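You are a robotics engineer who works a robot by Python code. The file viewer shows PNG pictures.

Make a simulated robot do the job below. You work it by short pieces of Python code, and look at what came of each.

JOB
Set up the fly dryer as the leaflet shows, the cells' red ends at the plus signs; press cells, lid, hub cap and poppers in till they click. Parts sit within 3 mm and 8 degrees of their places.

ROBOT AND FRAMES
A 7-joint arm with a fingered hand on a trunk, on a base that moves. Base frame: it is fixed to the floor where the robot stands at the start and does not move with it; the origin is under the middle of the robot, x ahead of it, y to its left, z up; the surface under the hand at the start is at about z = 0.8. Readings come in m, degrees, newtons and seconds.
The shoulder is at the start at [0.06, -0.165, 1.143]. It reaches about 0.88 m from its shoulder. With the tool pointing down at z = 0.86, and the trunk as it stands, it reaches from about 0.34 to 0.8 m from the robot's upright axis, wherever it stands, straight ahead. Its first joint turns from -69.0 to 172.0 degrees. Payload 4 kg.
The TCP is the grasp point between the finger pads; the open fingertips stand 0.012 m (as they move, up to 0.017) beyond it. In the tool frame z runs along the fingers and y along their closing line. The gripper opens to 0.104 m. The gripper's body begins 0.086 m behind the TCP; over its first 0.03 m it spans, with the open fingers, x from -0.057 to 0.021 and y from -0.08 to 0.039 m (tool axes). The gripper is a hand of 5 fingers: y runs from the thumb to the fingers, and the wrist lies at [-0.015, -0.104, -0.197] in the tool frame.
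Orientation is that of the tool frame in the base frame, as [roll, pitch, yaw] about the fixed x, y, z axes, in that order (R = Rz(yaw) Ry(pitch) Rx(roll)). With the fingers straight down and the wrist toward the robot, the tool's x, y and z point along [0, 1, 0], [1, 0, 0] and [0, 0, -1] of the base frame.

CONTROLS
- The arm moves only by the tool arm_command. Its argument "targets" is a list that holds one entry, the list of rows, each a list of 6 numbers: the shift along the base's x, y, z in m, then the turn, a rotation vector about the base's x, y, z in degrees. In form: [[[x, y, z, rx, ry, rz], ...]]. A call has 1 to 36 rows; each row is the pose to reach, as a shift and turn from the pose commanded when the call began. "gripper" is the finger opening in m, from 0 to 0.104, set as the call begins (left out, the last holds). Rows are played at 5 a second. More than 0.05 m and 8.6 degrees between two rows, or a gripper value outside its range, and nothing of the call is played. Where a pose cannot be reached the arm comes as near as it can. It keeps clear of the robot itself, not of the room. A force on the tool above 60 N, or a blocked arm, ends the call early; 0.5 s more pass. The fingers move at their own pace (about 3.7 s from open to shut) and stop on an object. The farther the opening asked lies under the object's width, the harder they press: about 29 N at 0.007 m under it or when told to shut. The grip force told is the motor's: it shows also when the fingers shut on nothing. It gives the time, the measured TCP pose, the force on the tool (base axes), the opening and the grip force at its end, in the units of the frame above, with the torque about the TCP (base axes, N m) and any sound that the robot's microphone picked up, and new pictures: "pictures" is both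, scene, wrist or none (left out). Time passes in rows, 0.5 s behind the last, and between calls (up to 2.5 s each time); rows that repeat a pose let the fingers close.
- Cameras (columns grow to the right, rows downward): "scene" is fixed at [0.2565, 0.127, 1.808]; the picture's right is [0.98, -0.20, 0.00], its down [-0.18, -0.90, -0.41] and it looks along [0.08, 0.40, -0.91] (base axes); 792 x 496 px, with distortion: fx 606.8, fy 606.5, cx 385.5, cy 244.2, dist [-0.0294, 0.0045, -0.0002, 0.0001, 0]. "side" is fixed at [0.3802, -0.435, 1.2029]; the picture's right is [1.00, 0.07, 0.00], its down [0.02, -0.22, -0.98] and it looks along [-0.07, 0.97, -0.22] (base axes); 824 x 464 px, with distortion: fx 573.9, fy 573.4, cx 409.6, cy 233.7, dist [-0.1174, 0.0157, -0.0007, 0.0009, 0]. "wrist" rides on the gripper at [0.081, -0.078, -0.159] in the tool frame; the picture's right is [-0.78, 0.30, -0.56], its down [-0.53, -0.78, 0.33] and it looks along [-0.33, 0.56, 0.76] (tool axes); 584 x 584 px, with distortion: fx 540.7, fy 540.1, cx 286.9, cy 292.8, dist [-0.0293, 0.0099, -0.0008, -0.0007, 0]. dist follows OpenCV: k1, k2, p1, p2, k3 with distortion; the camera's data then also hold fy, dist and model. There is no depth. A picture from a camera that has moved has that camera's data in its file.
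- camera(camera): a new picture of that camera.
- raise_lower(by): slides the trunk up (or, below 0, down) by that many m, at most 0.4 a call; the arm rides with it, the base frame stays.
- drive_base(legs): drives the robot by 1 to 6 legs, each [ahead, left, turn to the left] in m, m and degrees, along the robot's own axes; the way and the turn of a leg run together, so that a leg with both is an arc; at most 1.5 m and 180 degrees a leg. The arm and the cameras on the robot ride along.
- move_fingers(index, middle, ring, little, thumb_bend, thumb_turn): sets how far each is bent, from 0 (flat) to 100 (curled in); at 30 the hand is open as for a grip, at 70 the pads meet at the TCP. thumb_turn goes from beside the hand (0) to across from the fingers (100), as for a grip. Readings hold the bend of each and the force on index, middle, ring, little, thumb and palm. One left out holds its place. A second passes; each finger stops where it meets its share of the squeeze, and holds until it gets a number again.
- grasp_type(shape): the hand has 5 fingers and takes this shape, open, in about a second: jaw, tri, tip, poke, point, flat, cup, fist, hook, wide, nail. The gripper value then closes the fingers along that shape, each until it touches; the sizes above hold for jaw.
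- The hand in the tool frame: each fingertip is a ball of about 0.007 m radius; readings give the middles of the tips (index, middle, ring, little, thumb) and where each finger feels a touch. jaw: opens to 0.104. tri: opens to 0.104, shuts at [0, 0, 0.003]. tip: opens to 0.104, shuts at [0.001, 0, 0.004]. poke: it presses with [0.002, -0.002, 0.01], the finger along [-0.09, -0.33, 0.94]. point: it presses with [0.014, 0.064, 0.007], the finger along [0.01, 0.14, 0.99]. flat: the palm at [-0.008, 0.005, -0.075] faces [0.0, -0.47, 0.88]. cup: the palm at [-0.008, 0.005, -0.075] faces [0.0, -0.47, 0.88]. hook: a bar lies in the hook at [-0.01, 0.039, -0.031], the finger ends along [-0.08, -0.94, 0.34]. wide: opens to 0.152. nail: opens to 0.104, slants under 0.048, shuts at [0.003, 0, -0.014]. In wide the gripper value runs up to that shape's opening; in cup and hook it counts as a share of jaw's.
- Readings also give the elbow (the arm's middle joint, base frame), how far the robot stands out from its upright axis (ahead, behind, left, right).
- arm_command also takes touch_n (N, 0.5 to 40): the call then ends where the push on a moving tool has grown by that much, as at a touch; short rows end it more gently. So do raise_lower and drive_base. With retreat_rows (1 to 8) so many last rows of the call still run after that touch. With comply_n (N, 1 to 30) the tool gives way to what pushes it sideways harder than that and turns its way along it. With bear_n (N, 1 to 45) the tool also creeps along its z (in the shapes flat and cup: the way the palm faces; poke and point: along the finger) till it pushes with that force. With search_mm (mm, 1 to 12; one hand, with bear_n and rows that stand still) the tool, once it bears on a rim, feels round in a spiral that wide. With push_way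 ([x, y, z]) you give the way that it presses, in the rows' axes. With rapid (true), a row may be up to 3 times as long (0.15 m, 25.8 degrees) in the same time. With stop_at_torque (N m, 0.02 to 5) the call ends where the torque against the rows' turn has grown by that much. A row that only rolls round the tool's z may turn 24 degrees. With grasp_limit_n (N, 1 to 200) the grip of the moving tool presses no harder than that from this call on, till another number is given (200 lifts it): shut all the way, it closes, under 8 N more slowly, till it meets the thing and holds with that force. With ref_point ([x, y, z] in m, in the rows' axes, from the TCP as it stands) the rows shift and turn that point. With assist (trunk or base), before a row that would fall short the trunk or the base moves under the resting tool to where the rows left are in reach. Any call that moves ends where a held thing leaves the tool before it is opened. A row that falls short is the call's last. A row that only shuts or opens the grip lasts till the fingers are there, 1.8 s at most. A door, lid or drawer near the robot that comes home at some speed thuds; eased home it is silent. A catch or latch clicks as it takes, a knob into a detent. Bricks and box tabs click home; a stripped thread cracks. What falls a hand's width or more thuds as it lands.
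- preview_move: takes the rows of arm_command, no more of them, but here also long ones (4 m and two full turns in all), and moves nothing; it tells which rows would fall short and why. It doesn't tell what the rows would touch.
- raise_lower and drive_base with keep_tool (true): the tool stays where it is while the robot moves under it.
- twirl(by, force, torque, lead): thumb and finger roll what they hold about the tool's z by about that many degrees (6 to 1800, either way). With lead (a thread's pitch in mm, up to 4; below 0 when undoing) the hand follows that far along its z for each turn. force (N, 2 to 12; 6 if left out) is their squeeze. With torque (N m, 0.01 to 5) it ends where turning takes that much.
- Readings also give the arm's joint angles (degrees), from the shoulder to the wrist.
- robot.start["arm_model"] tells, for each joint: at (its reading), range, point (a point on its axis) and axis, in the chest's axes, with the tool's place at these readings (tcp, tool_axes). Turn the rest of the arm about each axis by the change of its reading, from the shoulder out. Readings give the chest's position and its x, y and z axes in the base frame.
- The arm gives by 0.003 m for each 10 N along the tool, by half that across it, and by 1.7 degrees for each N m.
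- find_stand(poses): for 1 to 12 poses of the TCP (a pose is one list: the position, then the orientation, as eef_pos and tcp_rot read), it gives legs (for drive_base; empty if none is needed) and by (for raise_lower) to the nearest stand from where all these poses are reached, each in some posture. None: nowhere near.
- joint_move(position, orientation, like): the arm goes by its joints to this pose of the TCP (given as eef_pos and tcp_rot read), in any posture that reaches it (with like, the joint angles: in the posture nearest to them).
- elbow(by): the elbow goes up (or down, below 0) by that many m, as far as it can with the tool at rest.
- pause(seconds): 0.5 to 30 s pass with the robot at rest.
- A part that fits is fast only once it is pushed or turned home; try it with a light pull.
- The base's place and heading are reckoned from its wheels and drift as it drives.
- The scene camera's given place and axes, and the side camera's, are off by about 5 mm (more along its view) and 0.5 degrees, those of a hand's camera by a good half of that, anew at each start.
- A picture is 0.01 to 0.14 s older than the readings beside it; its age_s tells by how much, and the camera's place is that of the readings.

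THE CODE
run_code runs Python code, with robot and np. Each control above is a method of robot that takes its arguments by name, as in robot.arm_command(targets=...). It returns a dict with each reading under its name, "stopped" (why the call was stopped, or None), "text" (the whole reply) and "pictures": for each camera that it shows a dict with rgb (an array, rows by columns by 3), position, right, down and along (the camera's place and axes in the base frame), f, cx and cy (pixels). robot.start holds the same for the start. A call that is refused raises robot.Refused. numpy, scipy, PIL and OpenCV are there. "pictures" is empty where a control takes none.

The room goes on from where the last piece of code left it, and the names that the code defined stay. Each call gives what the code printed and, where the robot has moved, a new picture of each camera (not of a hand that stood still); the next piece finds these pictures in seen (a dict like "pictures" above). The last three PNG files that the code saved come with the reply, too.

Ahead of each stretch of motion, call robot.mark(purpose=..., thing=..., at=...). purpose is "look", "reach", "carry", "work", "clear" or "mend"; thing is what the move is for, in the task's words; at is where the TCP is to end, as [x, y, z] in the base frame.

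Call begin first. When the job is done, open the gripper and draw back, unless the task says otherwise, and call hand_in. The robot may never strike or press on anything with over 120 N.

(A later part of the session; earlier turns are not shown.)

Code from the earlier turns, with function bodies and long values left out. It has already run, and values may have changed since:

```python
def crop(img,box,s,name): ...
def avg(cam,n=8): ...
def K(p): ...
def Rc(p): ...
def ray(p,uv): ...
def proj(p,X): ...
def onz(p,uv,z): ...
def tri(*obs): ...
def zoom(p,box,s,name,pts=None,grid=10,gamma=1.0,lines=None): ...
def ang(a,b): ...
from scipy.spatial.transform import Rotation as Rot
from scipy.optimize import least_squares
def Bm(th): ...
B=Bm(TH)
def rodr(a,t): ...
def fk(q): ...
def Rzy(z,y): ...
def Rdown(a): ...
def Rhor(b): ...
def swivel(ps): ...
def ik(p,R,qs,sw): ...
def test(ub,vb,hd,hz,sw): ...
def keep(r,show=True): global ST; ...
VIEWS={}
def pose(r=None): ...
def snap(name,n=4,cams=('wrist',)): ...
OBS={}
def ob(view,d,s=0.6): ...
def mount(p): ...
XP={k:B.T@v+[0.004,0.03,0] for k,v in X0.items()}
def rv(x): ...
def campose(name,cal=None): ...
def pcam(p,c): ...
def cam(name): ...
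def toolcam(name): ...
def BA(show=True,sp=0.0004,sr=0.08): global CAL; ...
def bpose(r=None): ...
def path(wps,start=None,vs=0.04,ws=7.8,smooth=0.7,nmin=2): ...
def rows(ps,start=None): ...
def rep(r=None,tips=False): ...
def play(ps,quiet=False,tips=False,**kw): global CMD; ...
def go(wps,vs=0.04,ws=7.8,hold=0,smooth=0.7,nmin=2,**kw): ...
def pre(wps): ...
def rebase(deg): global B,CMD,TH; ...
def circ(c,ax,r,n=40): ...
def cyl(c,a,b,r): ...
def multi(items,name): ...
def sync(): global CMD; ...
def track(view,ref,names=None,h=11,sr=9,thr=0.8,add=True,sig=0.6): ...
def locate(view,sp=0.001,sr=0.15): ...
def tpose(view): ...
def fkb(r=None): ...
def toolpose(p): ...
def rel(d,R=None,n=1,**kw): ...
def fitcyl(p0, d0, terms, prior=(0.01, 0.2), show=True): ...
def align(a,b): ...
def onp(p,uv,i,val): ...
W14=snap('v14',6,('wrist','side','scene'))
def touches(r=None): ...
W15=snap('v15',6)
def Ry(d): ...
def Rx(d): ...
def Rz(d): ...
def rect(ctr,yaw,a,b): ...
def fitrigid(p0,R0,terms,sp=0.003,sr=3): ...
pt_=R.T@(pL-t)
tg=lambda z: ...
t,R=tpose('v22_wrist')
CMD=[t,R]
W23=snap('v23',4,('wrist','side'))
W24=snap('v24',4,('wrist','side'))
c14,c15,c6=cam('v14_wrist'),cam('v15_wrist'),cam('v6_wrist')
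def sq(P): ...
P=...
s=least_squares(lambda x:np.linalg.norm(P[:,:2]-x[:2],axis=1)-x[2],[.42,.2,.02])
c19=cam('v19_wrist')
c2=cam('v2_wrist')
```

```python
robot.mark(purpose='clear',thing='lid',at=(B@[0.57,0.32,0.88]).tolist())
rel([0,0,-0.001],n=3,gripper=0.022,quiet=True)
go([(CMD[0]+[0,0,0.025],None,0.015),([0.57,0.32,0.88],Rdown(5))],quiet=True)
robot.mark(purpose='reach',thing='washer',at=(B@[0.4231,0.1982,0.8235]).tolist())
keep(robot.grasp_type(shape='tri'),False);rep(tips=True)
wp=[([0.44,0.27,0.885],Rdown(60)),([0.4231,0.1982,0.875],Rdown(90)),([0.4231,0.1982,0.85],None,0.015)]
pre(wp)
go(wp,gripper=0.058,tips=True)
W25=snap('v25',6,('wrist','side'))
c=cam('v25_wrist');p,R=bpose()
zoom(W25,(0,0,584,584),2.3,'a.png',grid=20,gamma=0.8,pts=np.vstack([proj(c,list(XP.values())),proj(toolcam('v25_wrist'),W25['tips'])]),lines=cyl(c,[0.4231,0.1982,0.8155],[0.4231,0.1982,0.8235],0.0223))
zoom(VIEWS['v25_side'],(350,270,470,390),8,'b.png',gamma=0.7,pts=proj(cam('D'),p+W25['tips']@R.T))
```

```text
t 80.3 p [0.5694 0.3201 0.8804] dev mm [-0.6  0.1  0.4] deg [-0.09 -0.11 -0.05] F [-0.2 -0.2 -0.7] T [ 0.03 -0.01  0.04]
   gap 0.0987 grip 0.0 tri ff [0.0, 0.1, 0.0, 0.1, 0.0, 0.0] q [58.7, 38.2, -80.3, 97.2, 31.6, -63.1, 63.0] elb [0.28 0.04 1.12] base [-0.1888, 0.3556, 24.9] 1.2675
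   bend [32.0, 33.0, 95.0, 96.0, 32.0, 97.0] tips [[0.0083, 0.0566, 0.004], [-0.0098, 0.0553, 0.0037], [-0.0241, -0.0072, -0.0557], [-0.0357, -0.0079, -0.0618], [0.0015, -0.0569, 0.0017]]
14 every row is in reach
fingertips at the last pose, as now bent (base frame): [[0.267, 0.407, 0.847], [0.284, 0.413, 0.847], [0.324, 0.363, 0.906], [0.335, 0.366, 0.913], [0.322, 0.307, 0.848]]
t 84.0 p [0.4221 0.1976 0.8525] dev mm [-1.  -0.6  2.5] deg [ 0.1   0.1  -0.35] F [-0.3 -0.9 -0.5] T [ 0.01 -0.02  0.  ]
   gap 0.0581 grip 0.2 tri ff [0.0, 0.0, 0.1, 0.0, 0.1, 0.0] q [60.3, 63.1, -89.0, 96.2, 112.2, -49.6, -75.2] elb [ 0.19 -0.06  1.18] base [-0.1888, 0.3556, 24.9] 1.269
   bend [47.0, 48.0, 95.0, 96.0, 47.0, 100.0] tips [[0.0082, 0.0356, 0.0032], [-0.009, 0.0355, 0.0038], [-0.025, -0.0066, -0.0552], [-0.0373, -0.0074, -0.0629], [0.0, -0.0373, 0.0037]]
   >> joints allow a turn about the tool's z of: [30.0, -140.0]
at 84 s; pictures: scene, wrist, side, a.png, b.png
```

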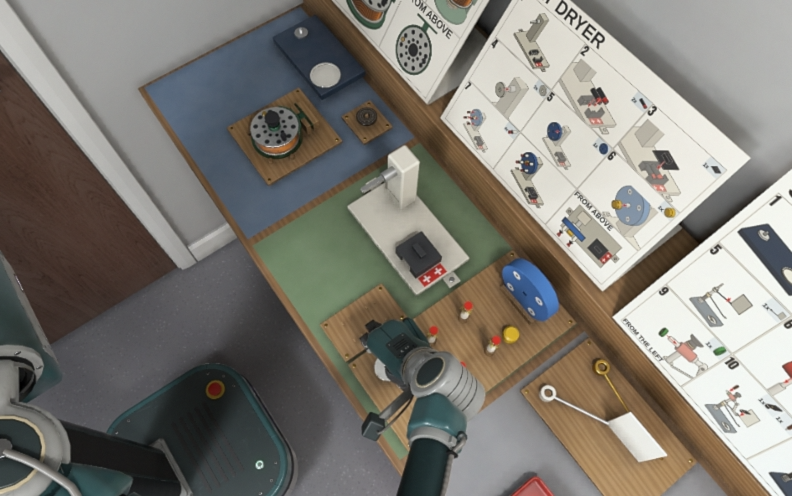

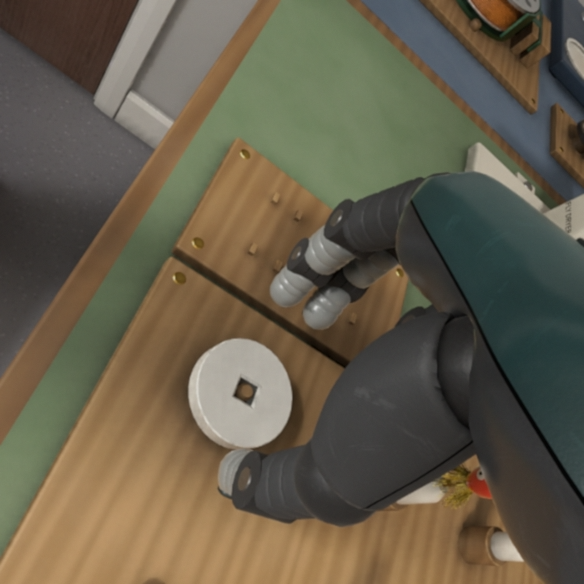

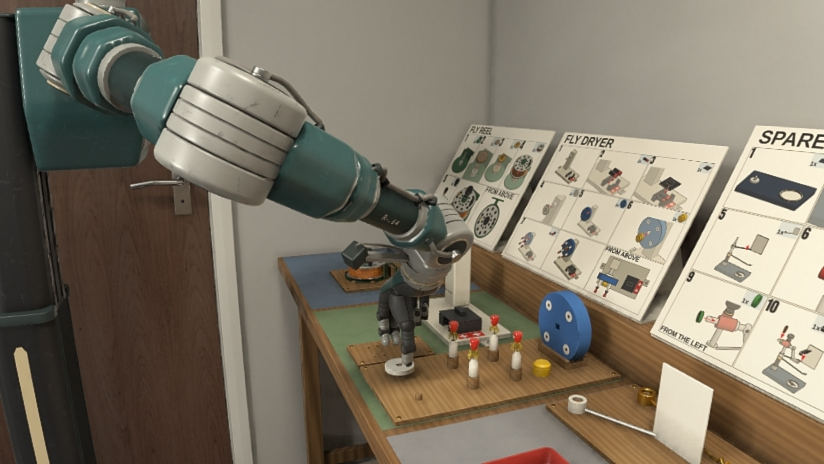

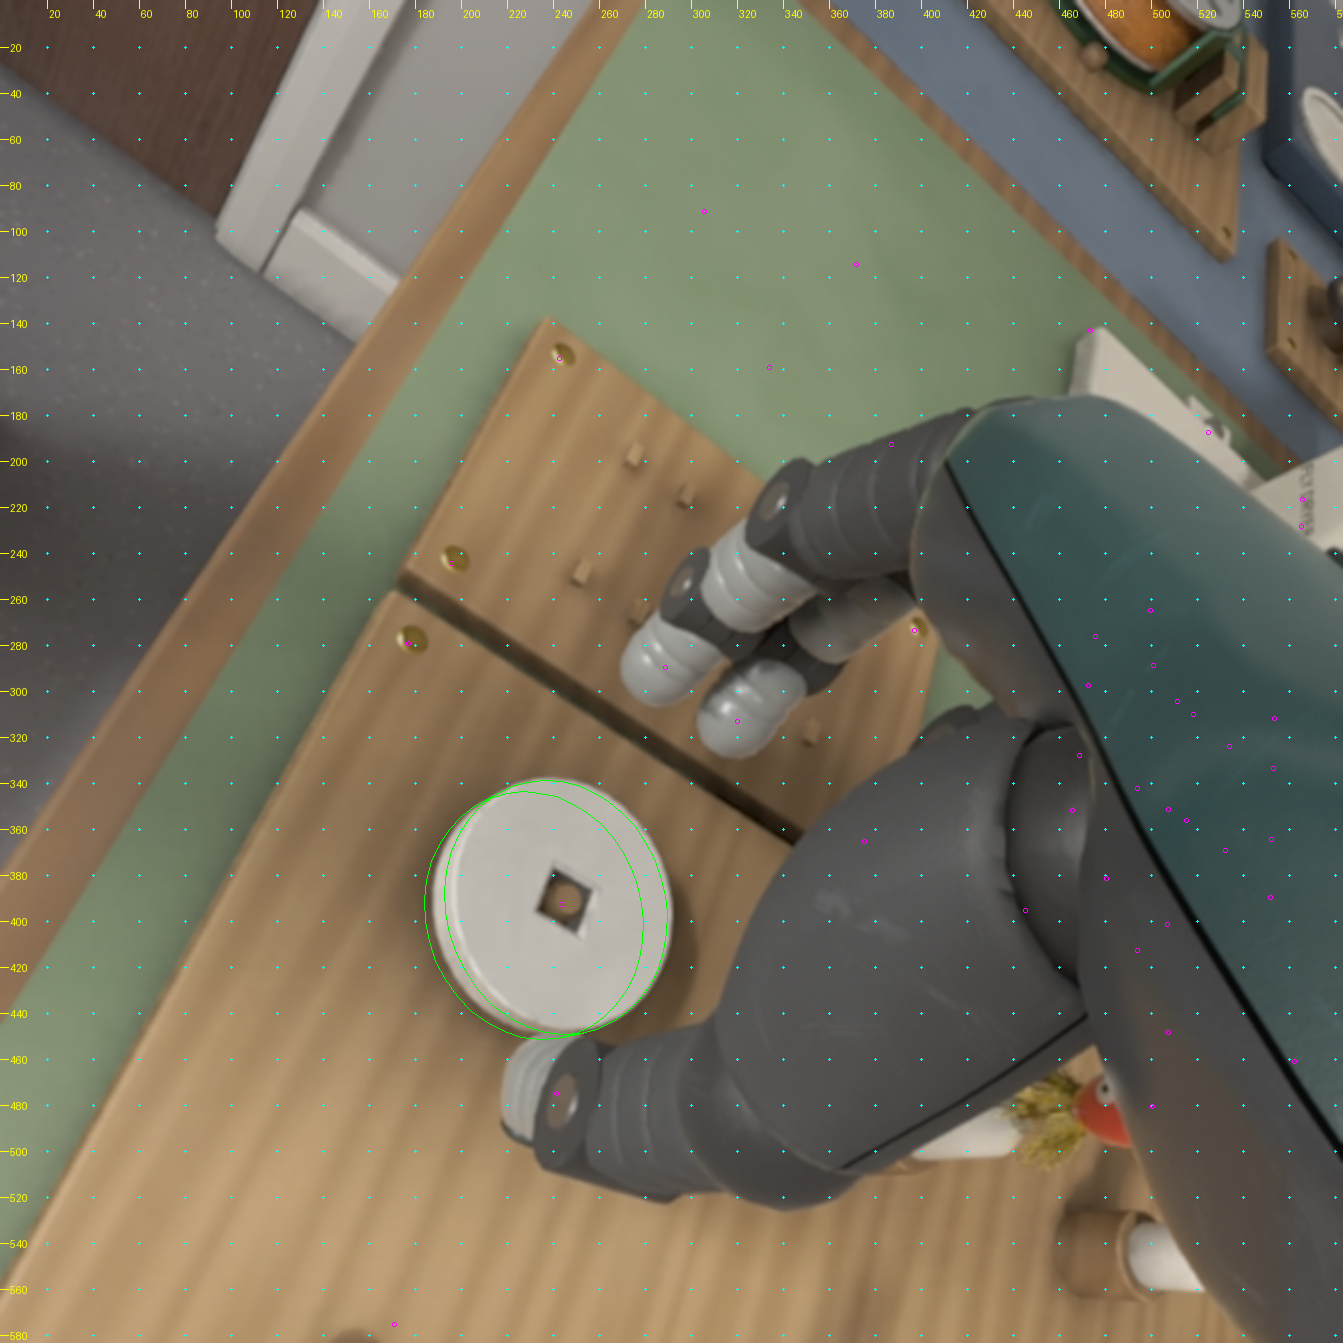

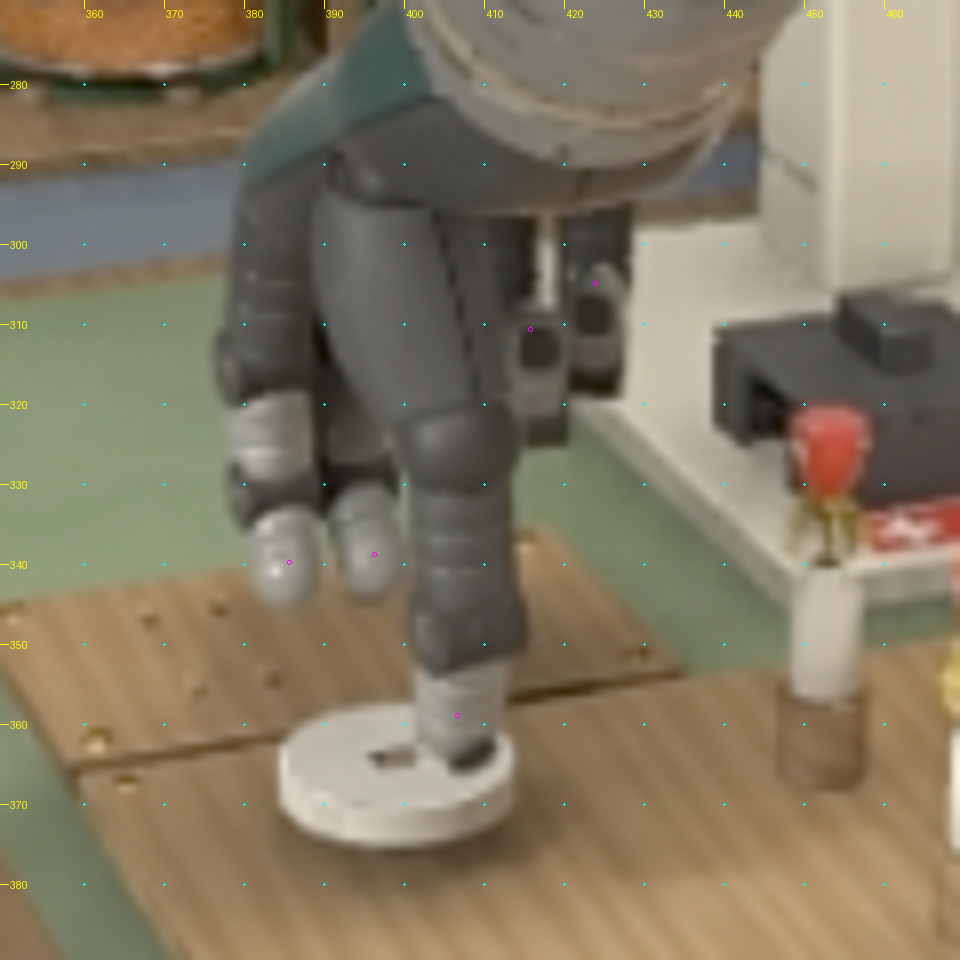

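```python
ob('v25_wrist',{'s1':(244.3,153.5),'s4':(197.2,242.3),'b1':(178.7,277.5),'washer':(245.6,391.2)},0.7);locate('v25_wrist');CMD=list(tpose('v25_wrist'));print(CMD[0])
go([([0.4231,0.199,0.838],Rdown(90),0.008),([0.4231,0.199,0.8232],)],vs=0.006,touch_n=3,gripper=0.054)
W26=snap('v26',4);track('v26_wrist','v25_wrist');locate('v26_wrist');t,R=tpose('v26_wrist');print(t)
```

```text
v25_wrist true-read [-0.02 -0.59 -1.   -0.02 -0.02 -0.01] n 4 rms 0.26
[0.4222 0.1978 0.8515]
t 85.7 p [0.4243 0.1987 0.8214] dev mm [ 1.2 -0.3 -1.8] deg [-0.2  -0.1   0.25] F [-1.4 -0.3 -0.5] T [-0.   -0.01  0.  ]
   gap 0.0543 grip 0.0 tri ff [0.0, 0.1, 0.0, 0.0, 0.0, 0.0] q [58.6, 60.5, -90.8, 92.3, 113.1, -47.4, -78.8] elb [ 0.19 -0.05  1.17] base [-0.1888, 0.3556, 24.9] 1.2689
   >> joints allow a turn about the tool's z of: [30.0, -140.0]
s1 [0.8 3.2] 0.99; s4 [0.9 2.5] 0.98; b1 [1.4 3.4] 0.98; washer [0.9 3.1] 0.97; 
v26_wrist true-read [-1.05  0.56  0.52  0.02  0.01  0.03] n 4 rms 0.45
[0.4235 0.2003 0.8218]
at 86 s; pictures: scene, wrist, side
```

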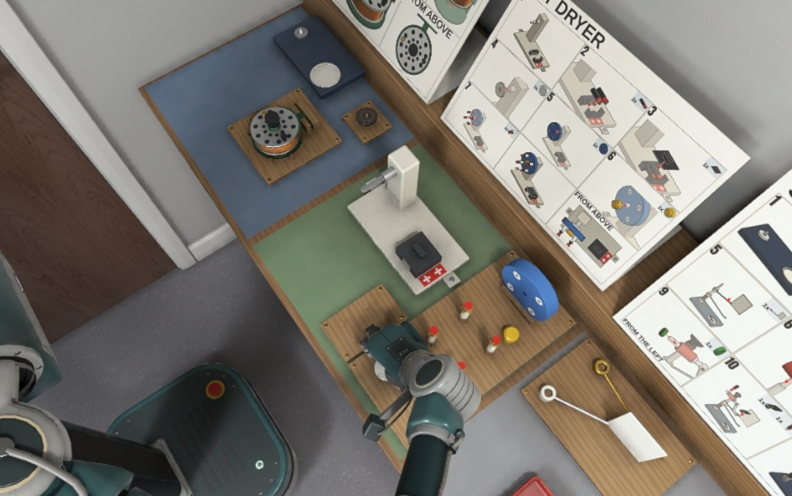

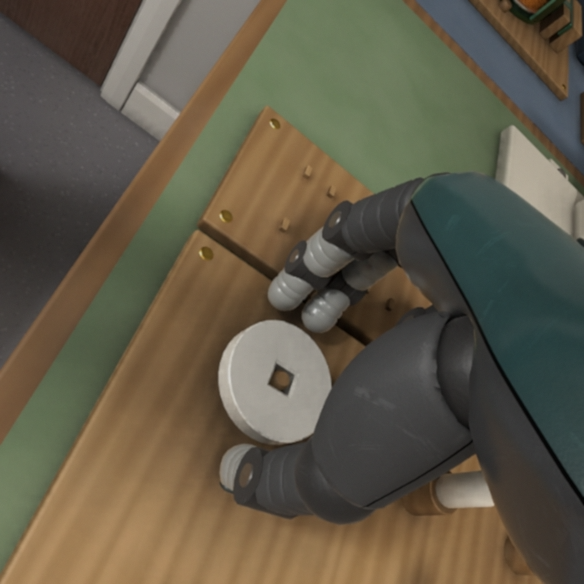

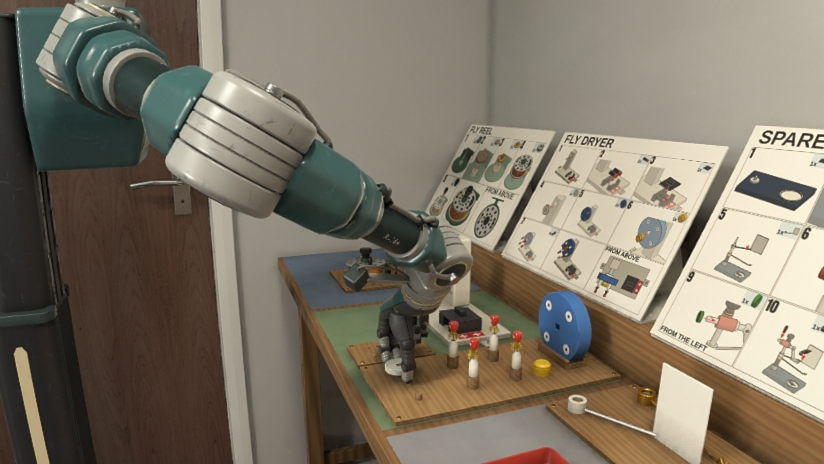

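```python
CMD=[t,R]
rel([-0.0003,-0.001,0.0012],R=Rdown(90),n=5,gripper=0.03,grasp_limit_n=8,tips=True)
W27=snap('v27',6,('wrist','side'));track('v27_wrist','v26_wrist',names=['s1','s4','b1']);locate('v27_wrist');t,R=tpose('v27_wrist');print(t,R.T@(np.array([0.4231,0.1982,0.8195])-t))
c=cam('v27_wrist')
zoom(W27,(190,260,380,520),4.5,'a.png',grid=20,gamma=0.8,lines=cyl(c,[0.4231,0.1982,0.8155],[0.4231,0.1982,0.8235],0.0223))
```

```text
t 87.1 p [0.4233 0.1981 0.8222] dev mm [ 0.1 -1.2 -0.8] deg [-0.2  -0.1   0.25] F [ 0.7 -1.9 -0.5] T [ 0.03 -0.03  0.  ]
   gap 0.0395 grip 7.8 tri ff [3.1, 2.5, 0.0, 0.0, 6.9, 0.0] q [58.7, 60.7, -90.7, 92.4, 113.2, -47.6, -78.8] elb [ 0.2  -0.05  1.17] base [-0.1888, 0.3556, 24.9] 1.2689
   bend [55.0, 56.0, 100.0, 100.0, 55.0, 100.0] tips [[0.0084, 0.0257, 0.0045], [-0.0092, 0.0255, 0.0029], [-0.0248, -0.007, -0.0631], [-0.0363, -0.0064, -0.0674], [0.0003, -0.0269, 0.0028]]
   >> mean force: [0.72, -1.17, 0.19]
   >> touch: [[0.0079, 0.0211, 0.0035], [-0.007, 0.0209, 0.003], -, -, [0.0006, -0.0213, 0.0034]]
   >> joints allow a turn about the tool's z of: [30.0, -140.0]
s1 [-1.4 -0.2] 0.97; s4 [-1.4 -0.6] 0.96; b1 [-1.4 -0.4] 0.99; 
v27_wrist true-read [ 0.51 -0.02  0.28  0.02  0.   -0.02] n 3 rms 0.19
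[0.4244 0.199  0.8226] [ 0.0013 -0.0008  0.0031]
at 87 s; pictures: scene, wrist, side, a.png
```

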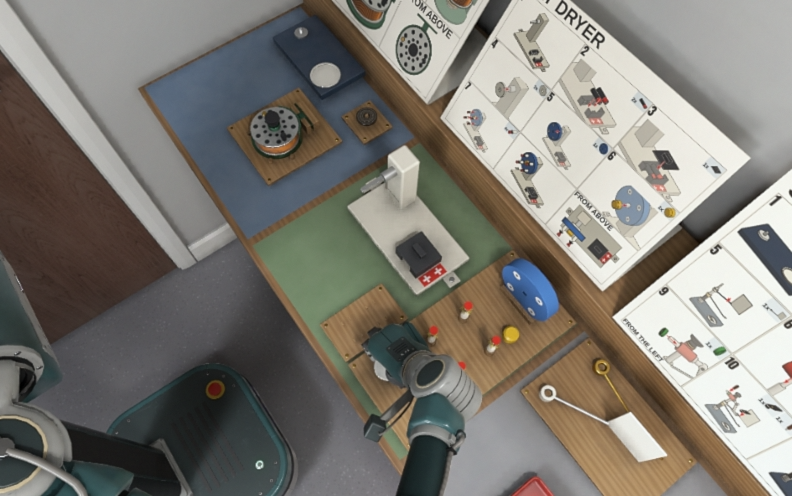

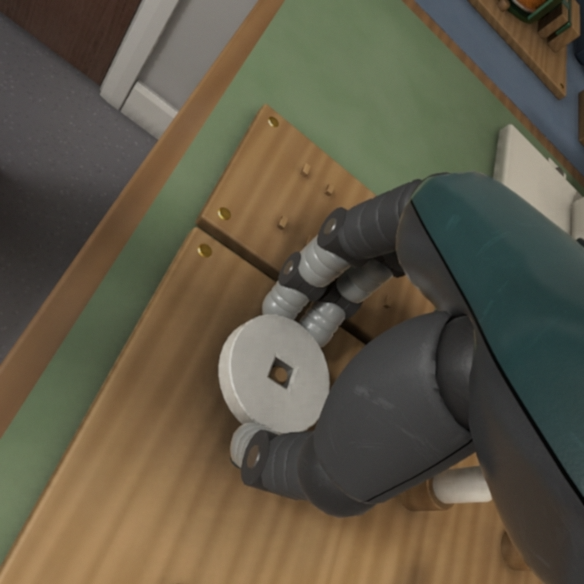

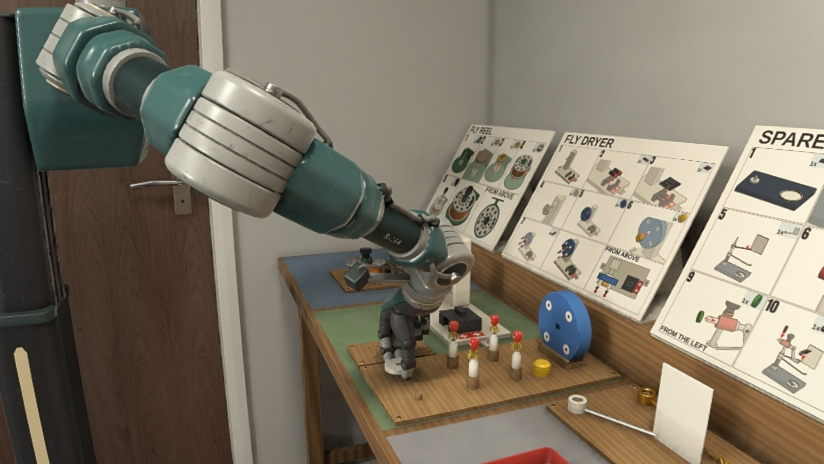

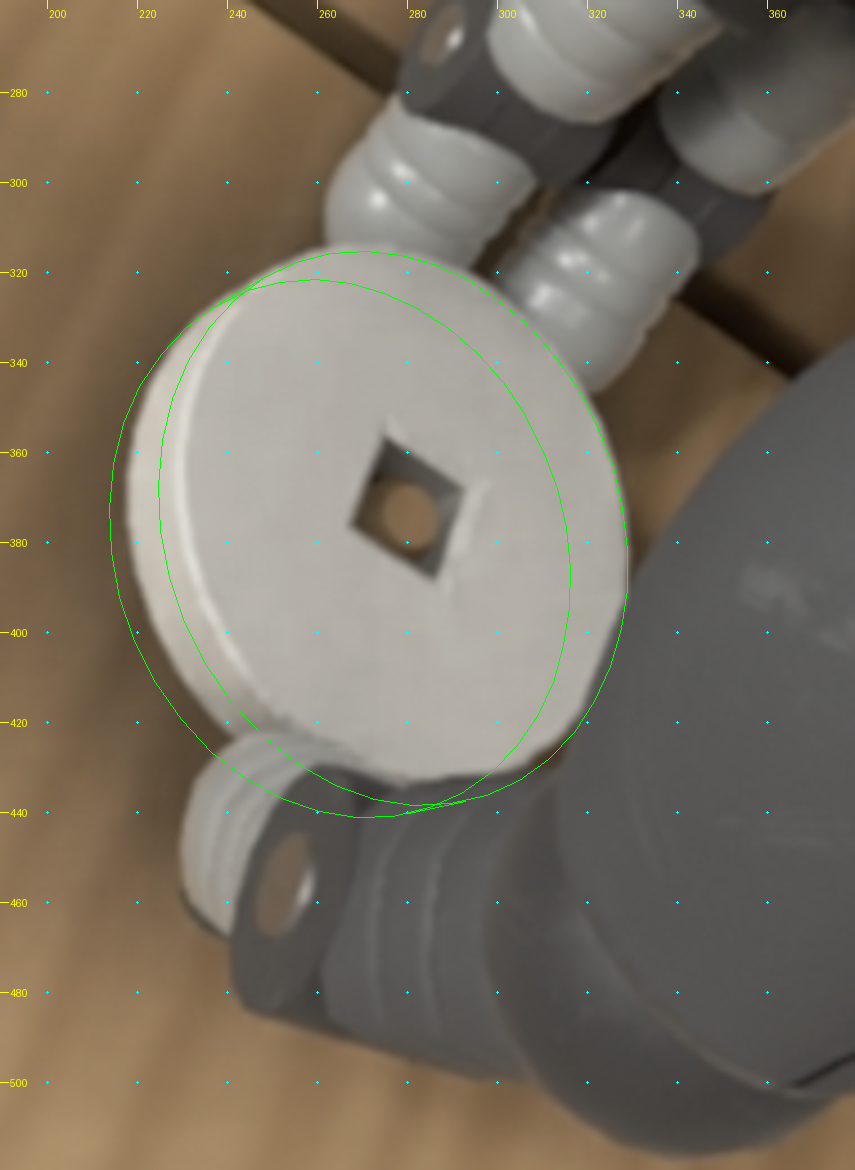

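```python
HAND=np.array([[0.008,0.026,0.004,.008],[-0.009,0.026,0.004,.008],[0,-0.027,0.003,.009],[0.012,0.04,-0.012,.009],[-0.01,0.04,-0.012,.009],[0.014,0.05,-0.035,.01],[-0.01,0.05,-0.035,.01],[0.012,0.03,-0.075,.012],[-0.03,0.035,-0.03,.01],[-0.048,0.032,-0.04,.01],[-0.026,0,-0.035,.009],[-0.038,0,-0.042,.009],[0,-0.04,-0.018,.012],[0,-0.048,-0.05,.012],[0,-0.042,-0.09,.016],[0.008,-0.01,-0.1,.015],[-0.043,-0.01,-0.1,.015],[-0.045,0.025,-0.08,.013],[-0.015,-0.06,-0.135,.035],[-0.015,-0.104,-0.197,.06],[0.085,-0.088,-0.168,.025]])
BOX={'table':[0.33,0.95,-0.7,1.0,0.5,0.809],'base':[0.538,0.657,0.272,0.488,0.8,0.813],'holder':[0.555,0.612,0.298,0.359,0.8,0.846],'post':[0.611,0.648,0.423,0.464,0.8,0.947],'shaft':[0.543,0.611,0.436,0.451,0.917,0.933],
'wheel':[0.671,0.695,0.104,0.214,0.8,0.918],'rail':[0.735,0.95,-0.7,1,0.8,0.89],'cap':[0.609,0.636,0.11,0.137,0.8,0.828],'reel':[0.42,0.53,0.68,0.78,0.8,0.89],'plate':[0.6,0.72,-0.22,-0.08,0.8,0.92]}
for k in('p1','p2','p3','p4'): BOX[k]=[XP[k][0]-.009,XP[k][0]+.009,XP[k][1]-.009,XP[k][1]+.009,0.8,0.882]
def clear(ps,extra=None,thr=0.03):
    H=HAND if extra is None else np.vstack([HAND,extra]);best={}
    for i,(p,R) in enumerate(ps):
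        X=p+H[:,:3]@R.T
        for k,b in list(BOX.items())+[('leaflet',None)]:
            if b is None: d=-((X-[0.76,0,0.885])@[0.866,0,-0.5])-H[:,3];d[X[:,2]<0.87]=1
            else: lo=np.array(b[::2]);hi=np.array(b[1::2]);d=np.linalg.norm(np.maximum(0,np.maximum(lo-X,X-hi)),axis=1)-H[:,3]
            j=d.argmin()
            if d[j]<best.get(k,(thr,))[0]: best[k]=(round(float(d[j]),4),i,int(j))
    print('clearance (m,row,sphere):',best,'rows',len(ps))
SHAFT=np.array([0.5434,0.4436,0.9251])
CMD=[t,R]
Ra=Rdown(90);Rb=Rhor(90)
def slerp(Ra,Rb,f): return rv(f*Rot.from_matrix(Rb@Ra.T).as_rotvec())@Ra
wp=[(t+[-0.0005,-0.0005,0.018],None,0.008),([0.424,0.215,0.88],slerp(Ra,Rb,0.08),0.025),([0.45,0.42,0.925],slerp(Ra,Rb,0.95)),([0.485,0.4436,0.925],Rb,0.02)]
clear(path(wp),[[0,0,0.003,0.023]]);pre(wp+[([0.585,0.4436,0.925],)])
```

```text
clearance (m,row,sphere): {'table': (-0.009, 0, 21), 'p1': (0.0283, 0, 11)} rows 21
24 every row is in reach
fingertips at the last pose, as now bent (base frame): [[0.348, 0.643, 0.9], [0.339, 0.659, 0.9], [0.273, 0.645, 0.933], [0.263, 0.653, 0.933], [0.343, 0.651, 0.953]]
at 87 s; pictures: scene, wrist, side
```

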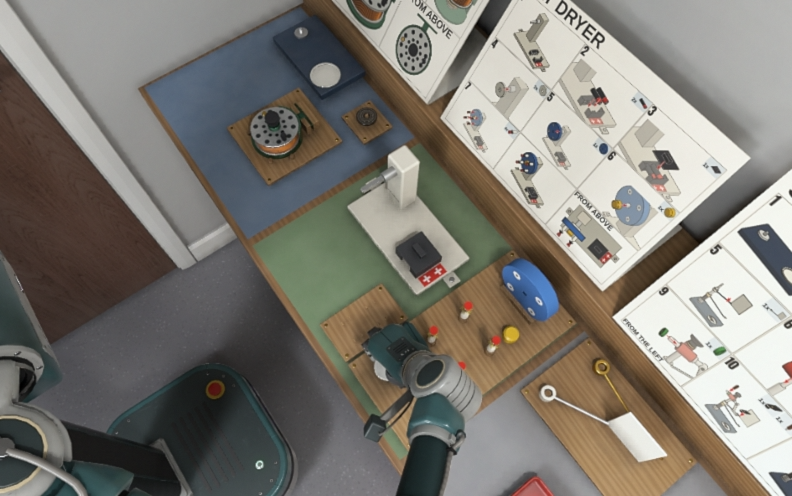

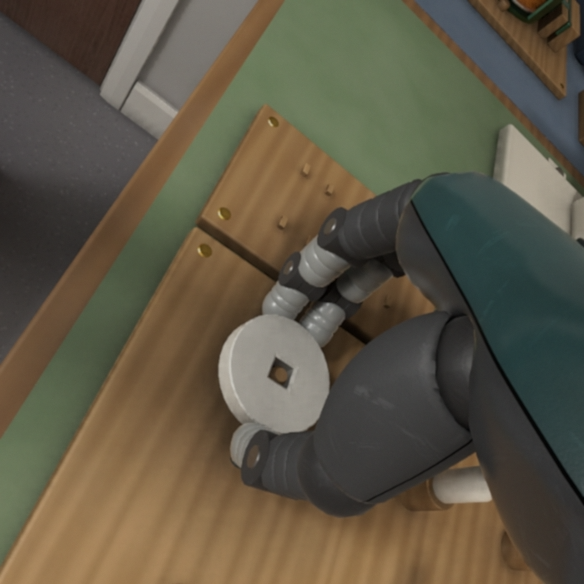

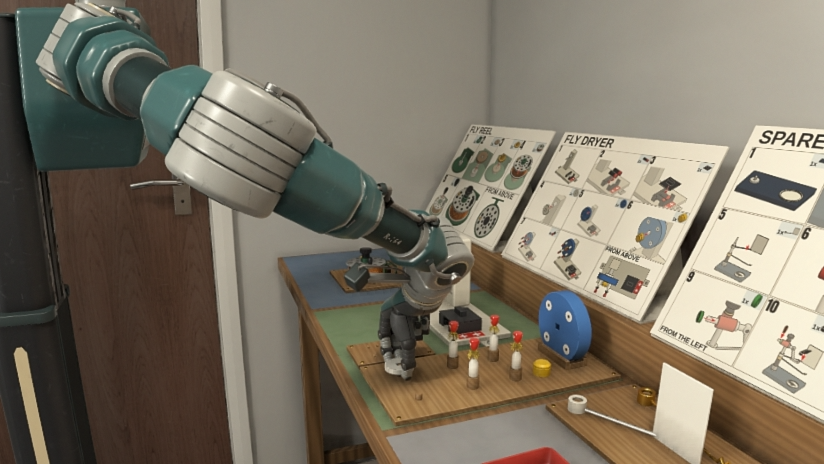

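```python
robot.mark(purpose='carry',thing='washer',at=(B@[0.584,0.4436,0.925]).tolist())
go(wp,hold=1,tips=True)
W28=snap('v28',8,('wrist','side','scene'))
c=cam('v28_wrist')
zoom(W28,(0,100,400,500),3.3,'a.png',grid=20,gamma=0.8,pts=proj(c,list(XP.values())+[SHAFT]))
multi([(VIEWS['v28_side'],(360,220,450,290),8,dict(gamma=0.8)),(VIEWS['v28_scene'],(305,160,395,240),7,dict(gamma=0.8))],'b.png')
```

```text
t 92.0 p [0.4833 0.4435 0.9257] dev mm [-1.7 -0.1  0.7] deg [0.3  0.2  0.05] F [-0.4  0.3  0.1] T [0.02 0.02 0.02]
   gap 0.04 grip 7.8 tri ff [4.1, 2.8, 0.0, 0.1, 6.8, 0.1] q [74.3, 12.0, -119.9, 111.3, 12.4, -90.0, -60.0] elb [0.36 0.18 1.17] base [-0.1888, 0.3556, 24.9] 1.2684
   bend [55.0, 56.0, 100.0, 100.0, 55.0, 100.0] tips [[0.0089, 0.0272, 0.0037], [-0.0092, 0.0255, 0.0029], [-0.0249, -0.0044, -0.0659], [-0.0372, -0.0063, -0.0714], [0.0013, -0.0263, 0.003]]
   >> touch: [[0.0081, 0.0215, 0.0039], [-0.0079, 0.0207, 0.0035], -, -, [0.0022, -0.0204, 0.0031]]
   >> joints allow a turn about the tool's z of: [250.0, -70.0]
at 92 s; pictures: scene, wrist, side, a.png, b.png
```

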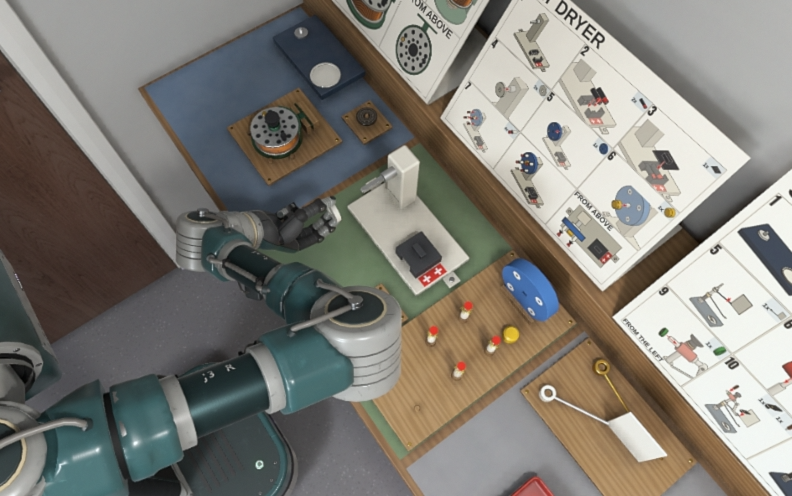

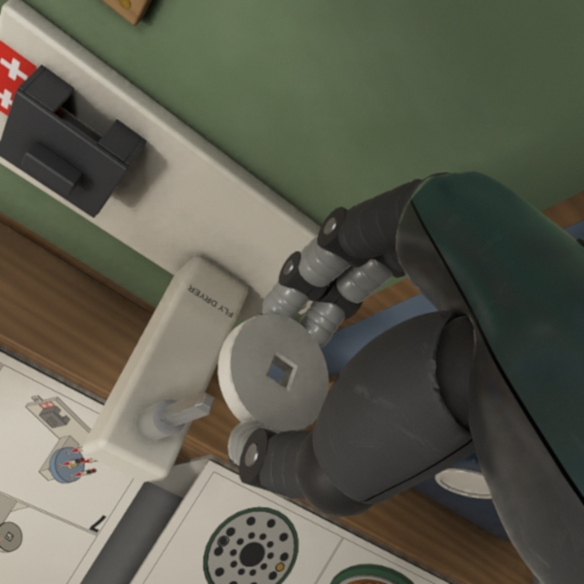

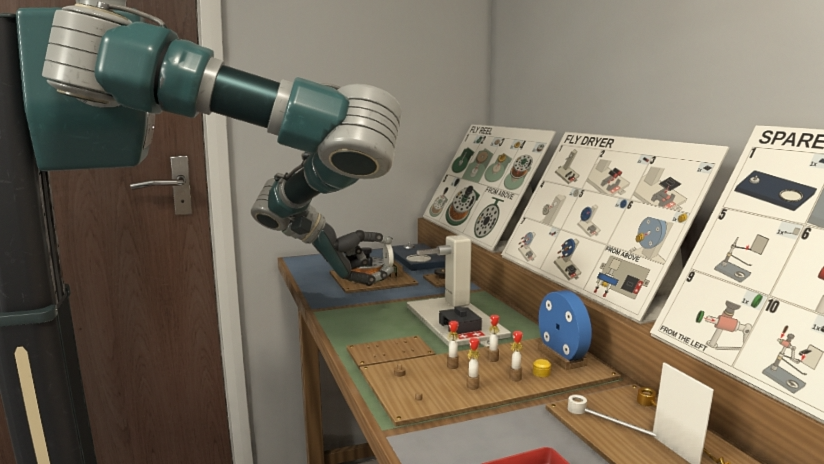

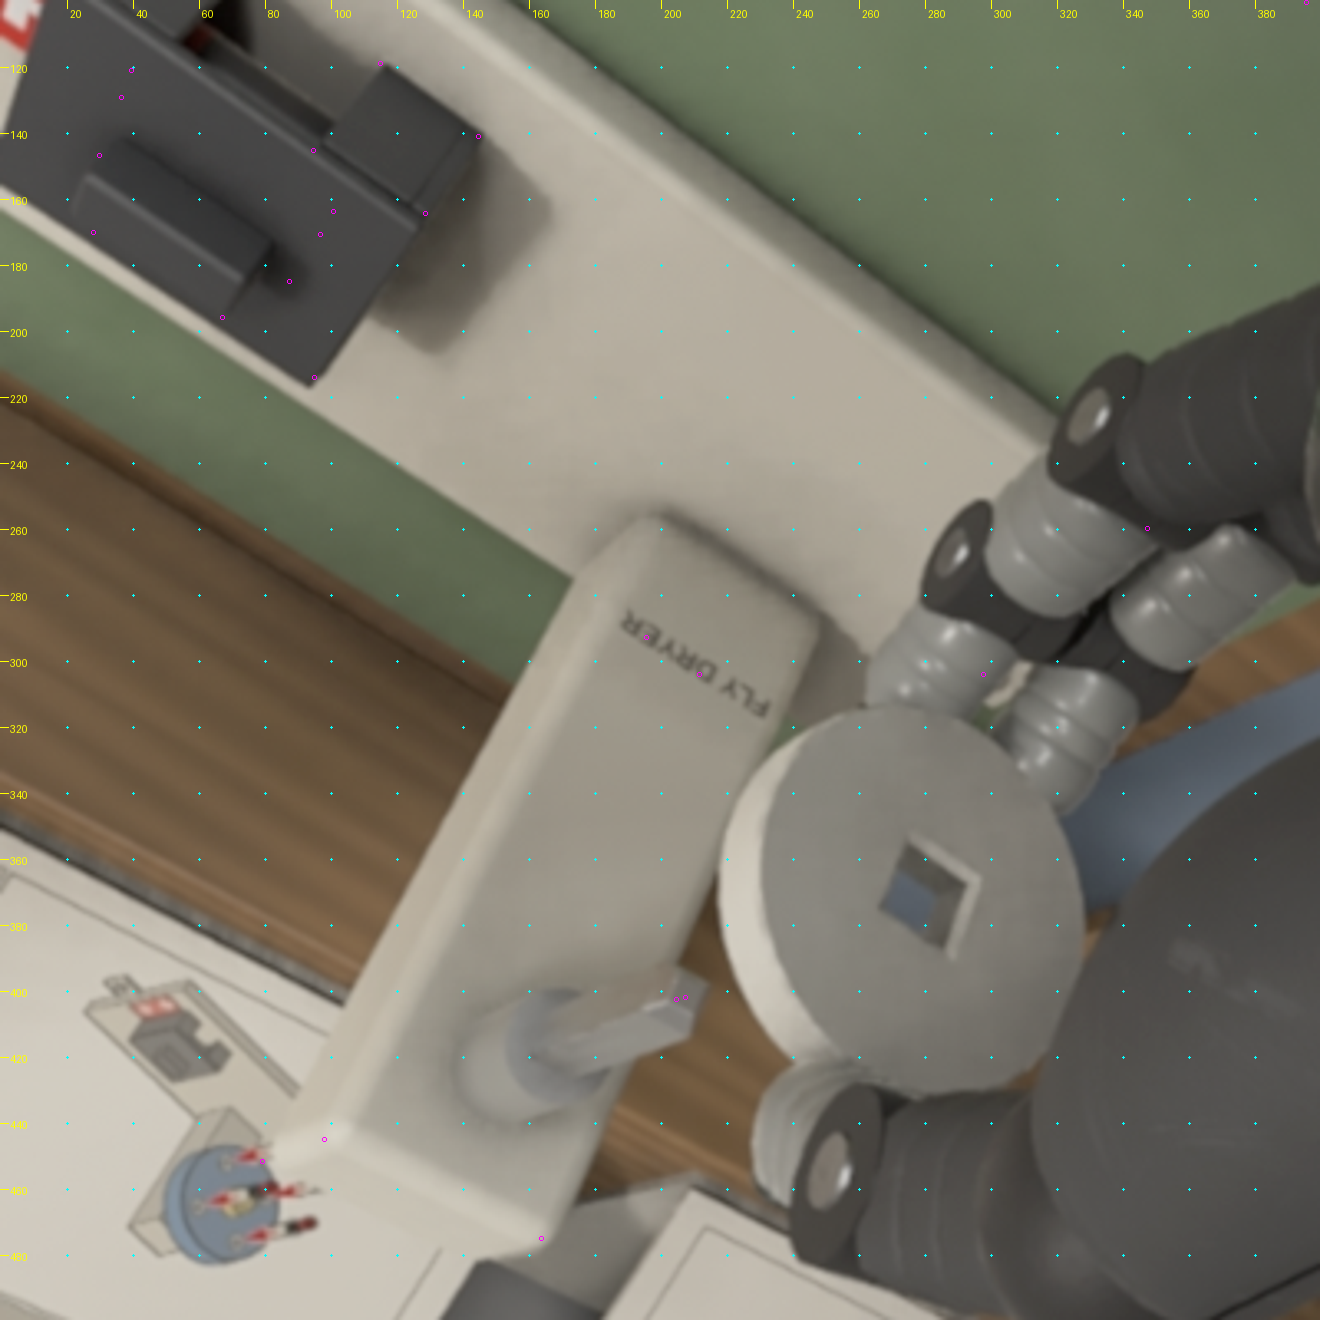

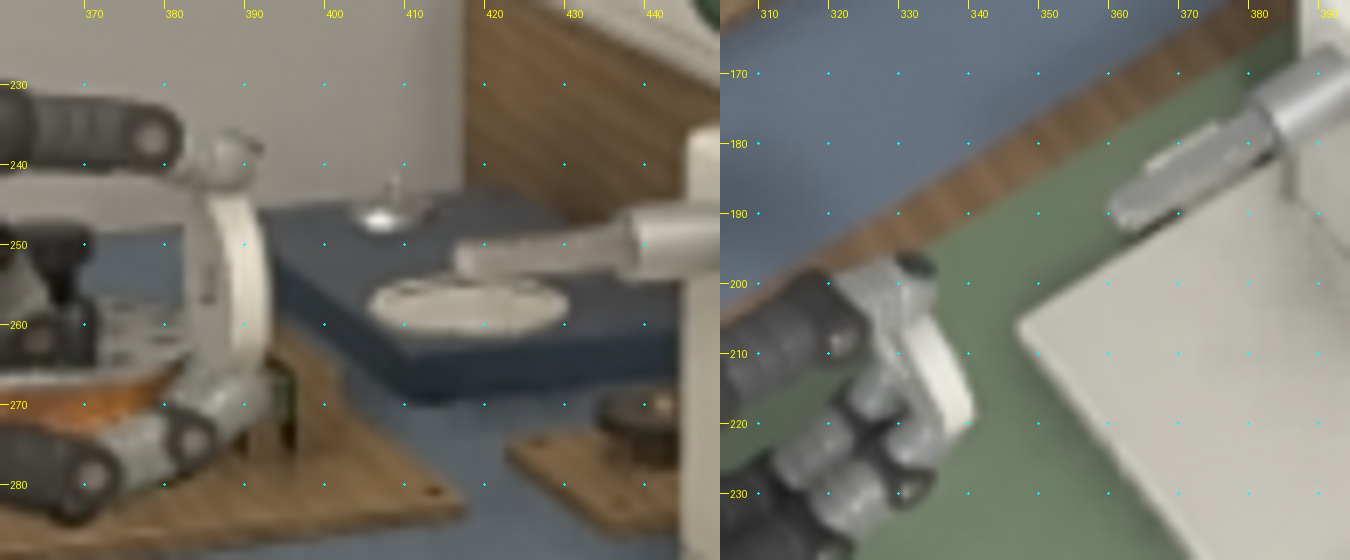

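```python
def stretch(p,box):
    img=p['rgb'].astype(float);sub=img[box[1]:box[3],box[0]:box[2]];lo,hi=np.percentile(sub,1),np.percentile(sub,99.5);return np.clip((img-lo)/(hi-lo)*255,0,255).astype(np.uint8)
b1=(130,380,225,450);b2=(255,340,310,400)
multi([(stretch(W28,b1),b1,9,dict(grid=5)),(stretch(W28,b2),b2,10,dict(grid=5))],'a.png')
zoom(W28,(0,0,170,170),7,'b.png',gamma=0.6,pts=proj(cam('v28_wrist'),list(XP.values())))
track('v28_wrist','v19_wrist',names=['tD','tE'],h=8,sr=7,thr=0.7)
zoom(W28,(0,370,130,584),6,'c.png',grid=0)
```

```text
tD [ 1.7 -0.6] 0.95; tE [ 1.7 -0.7] 0.97;
at 92 s; pictures: a.png, b.png, c.png
```

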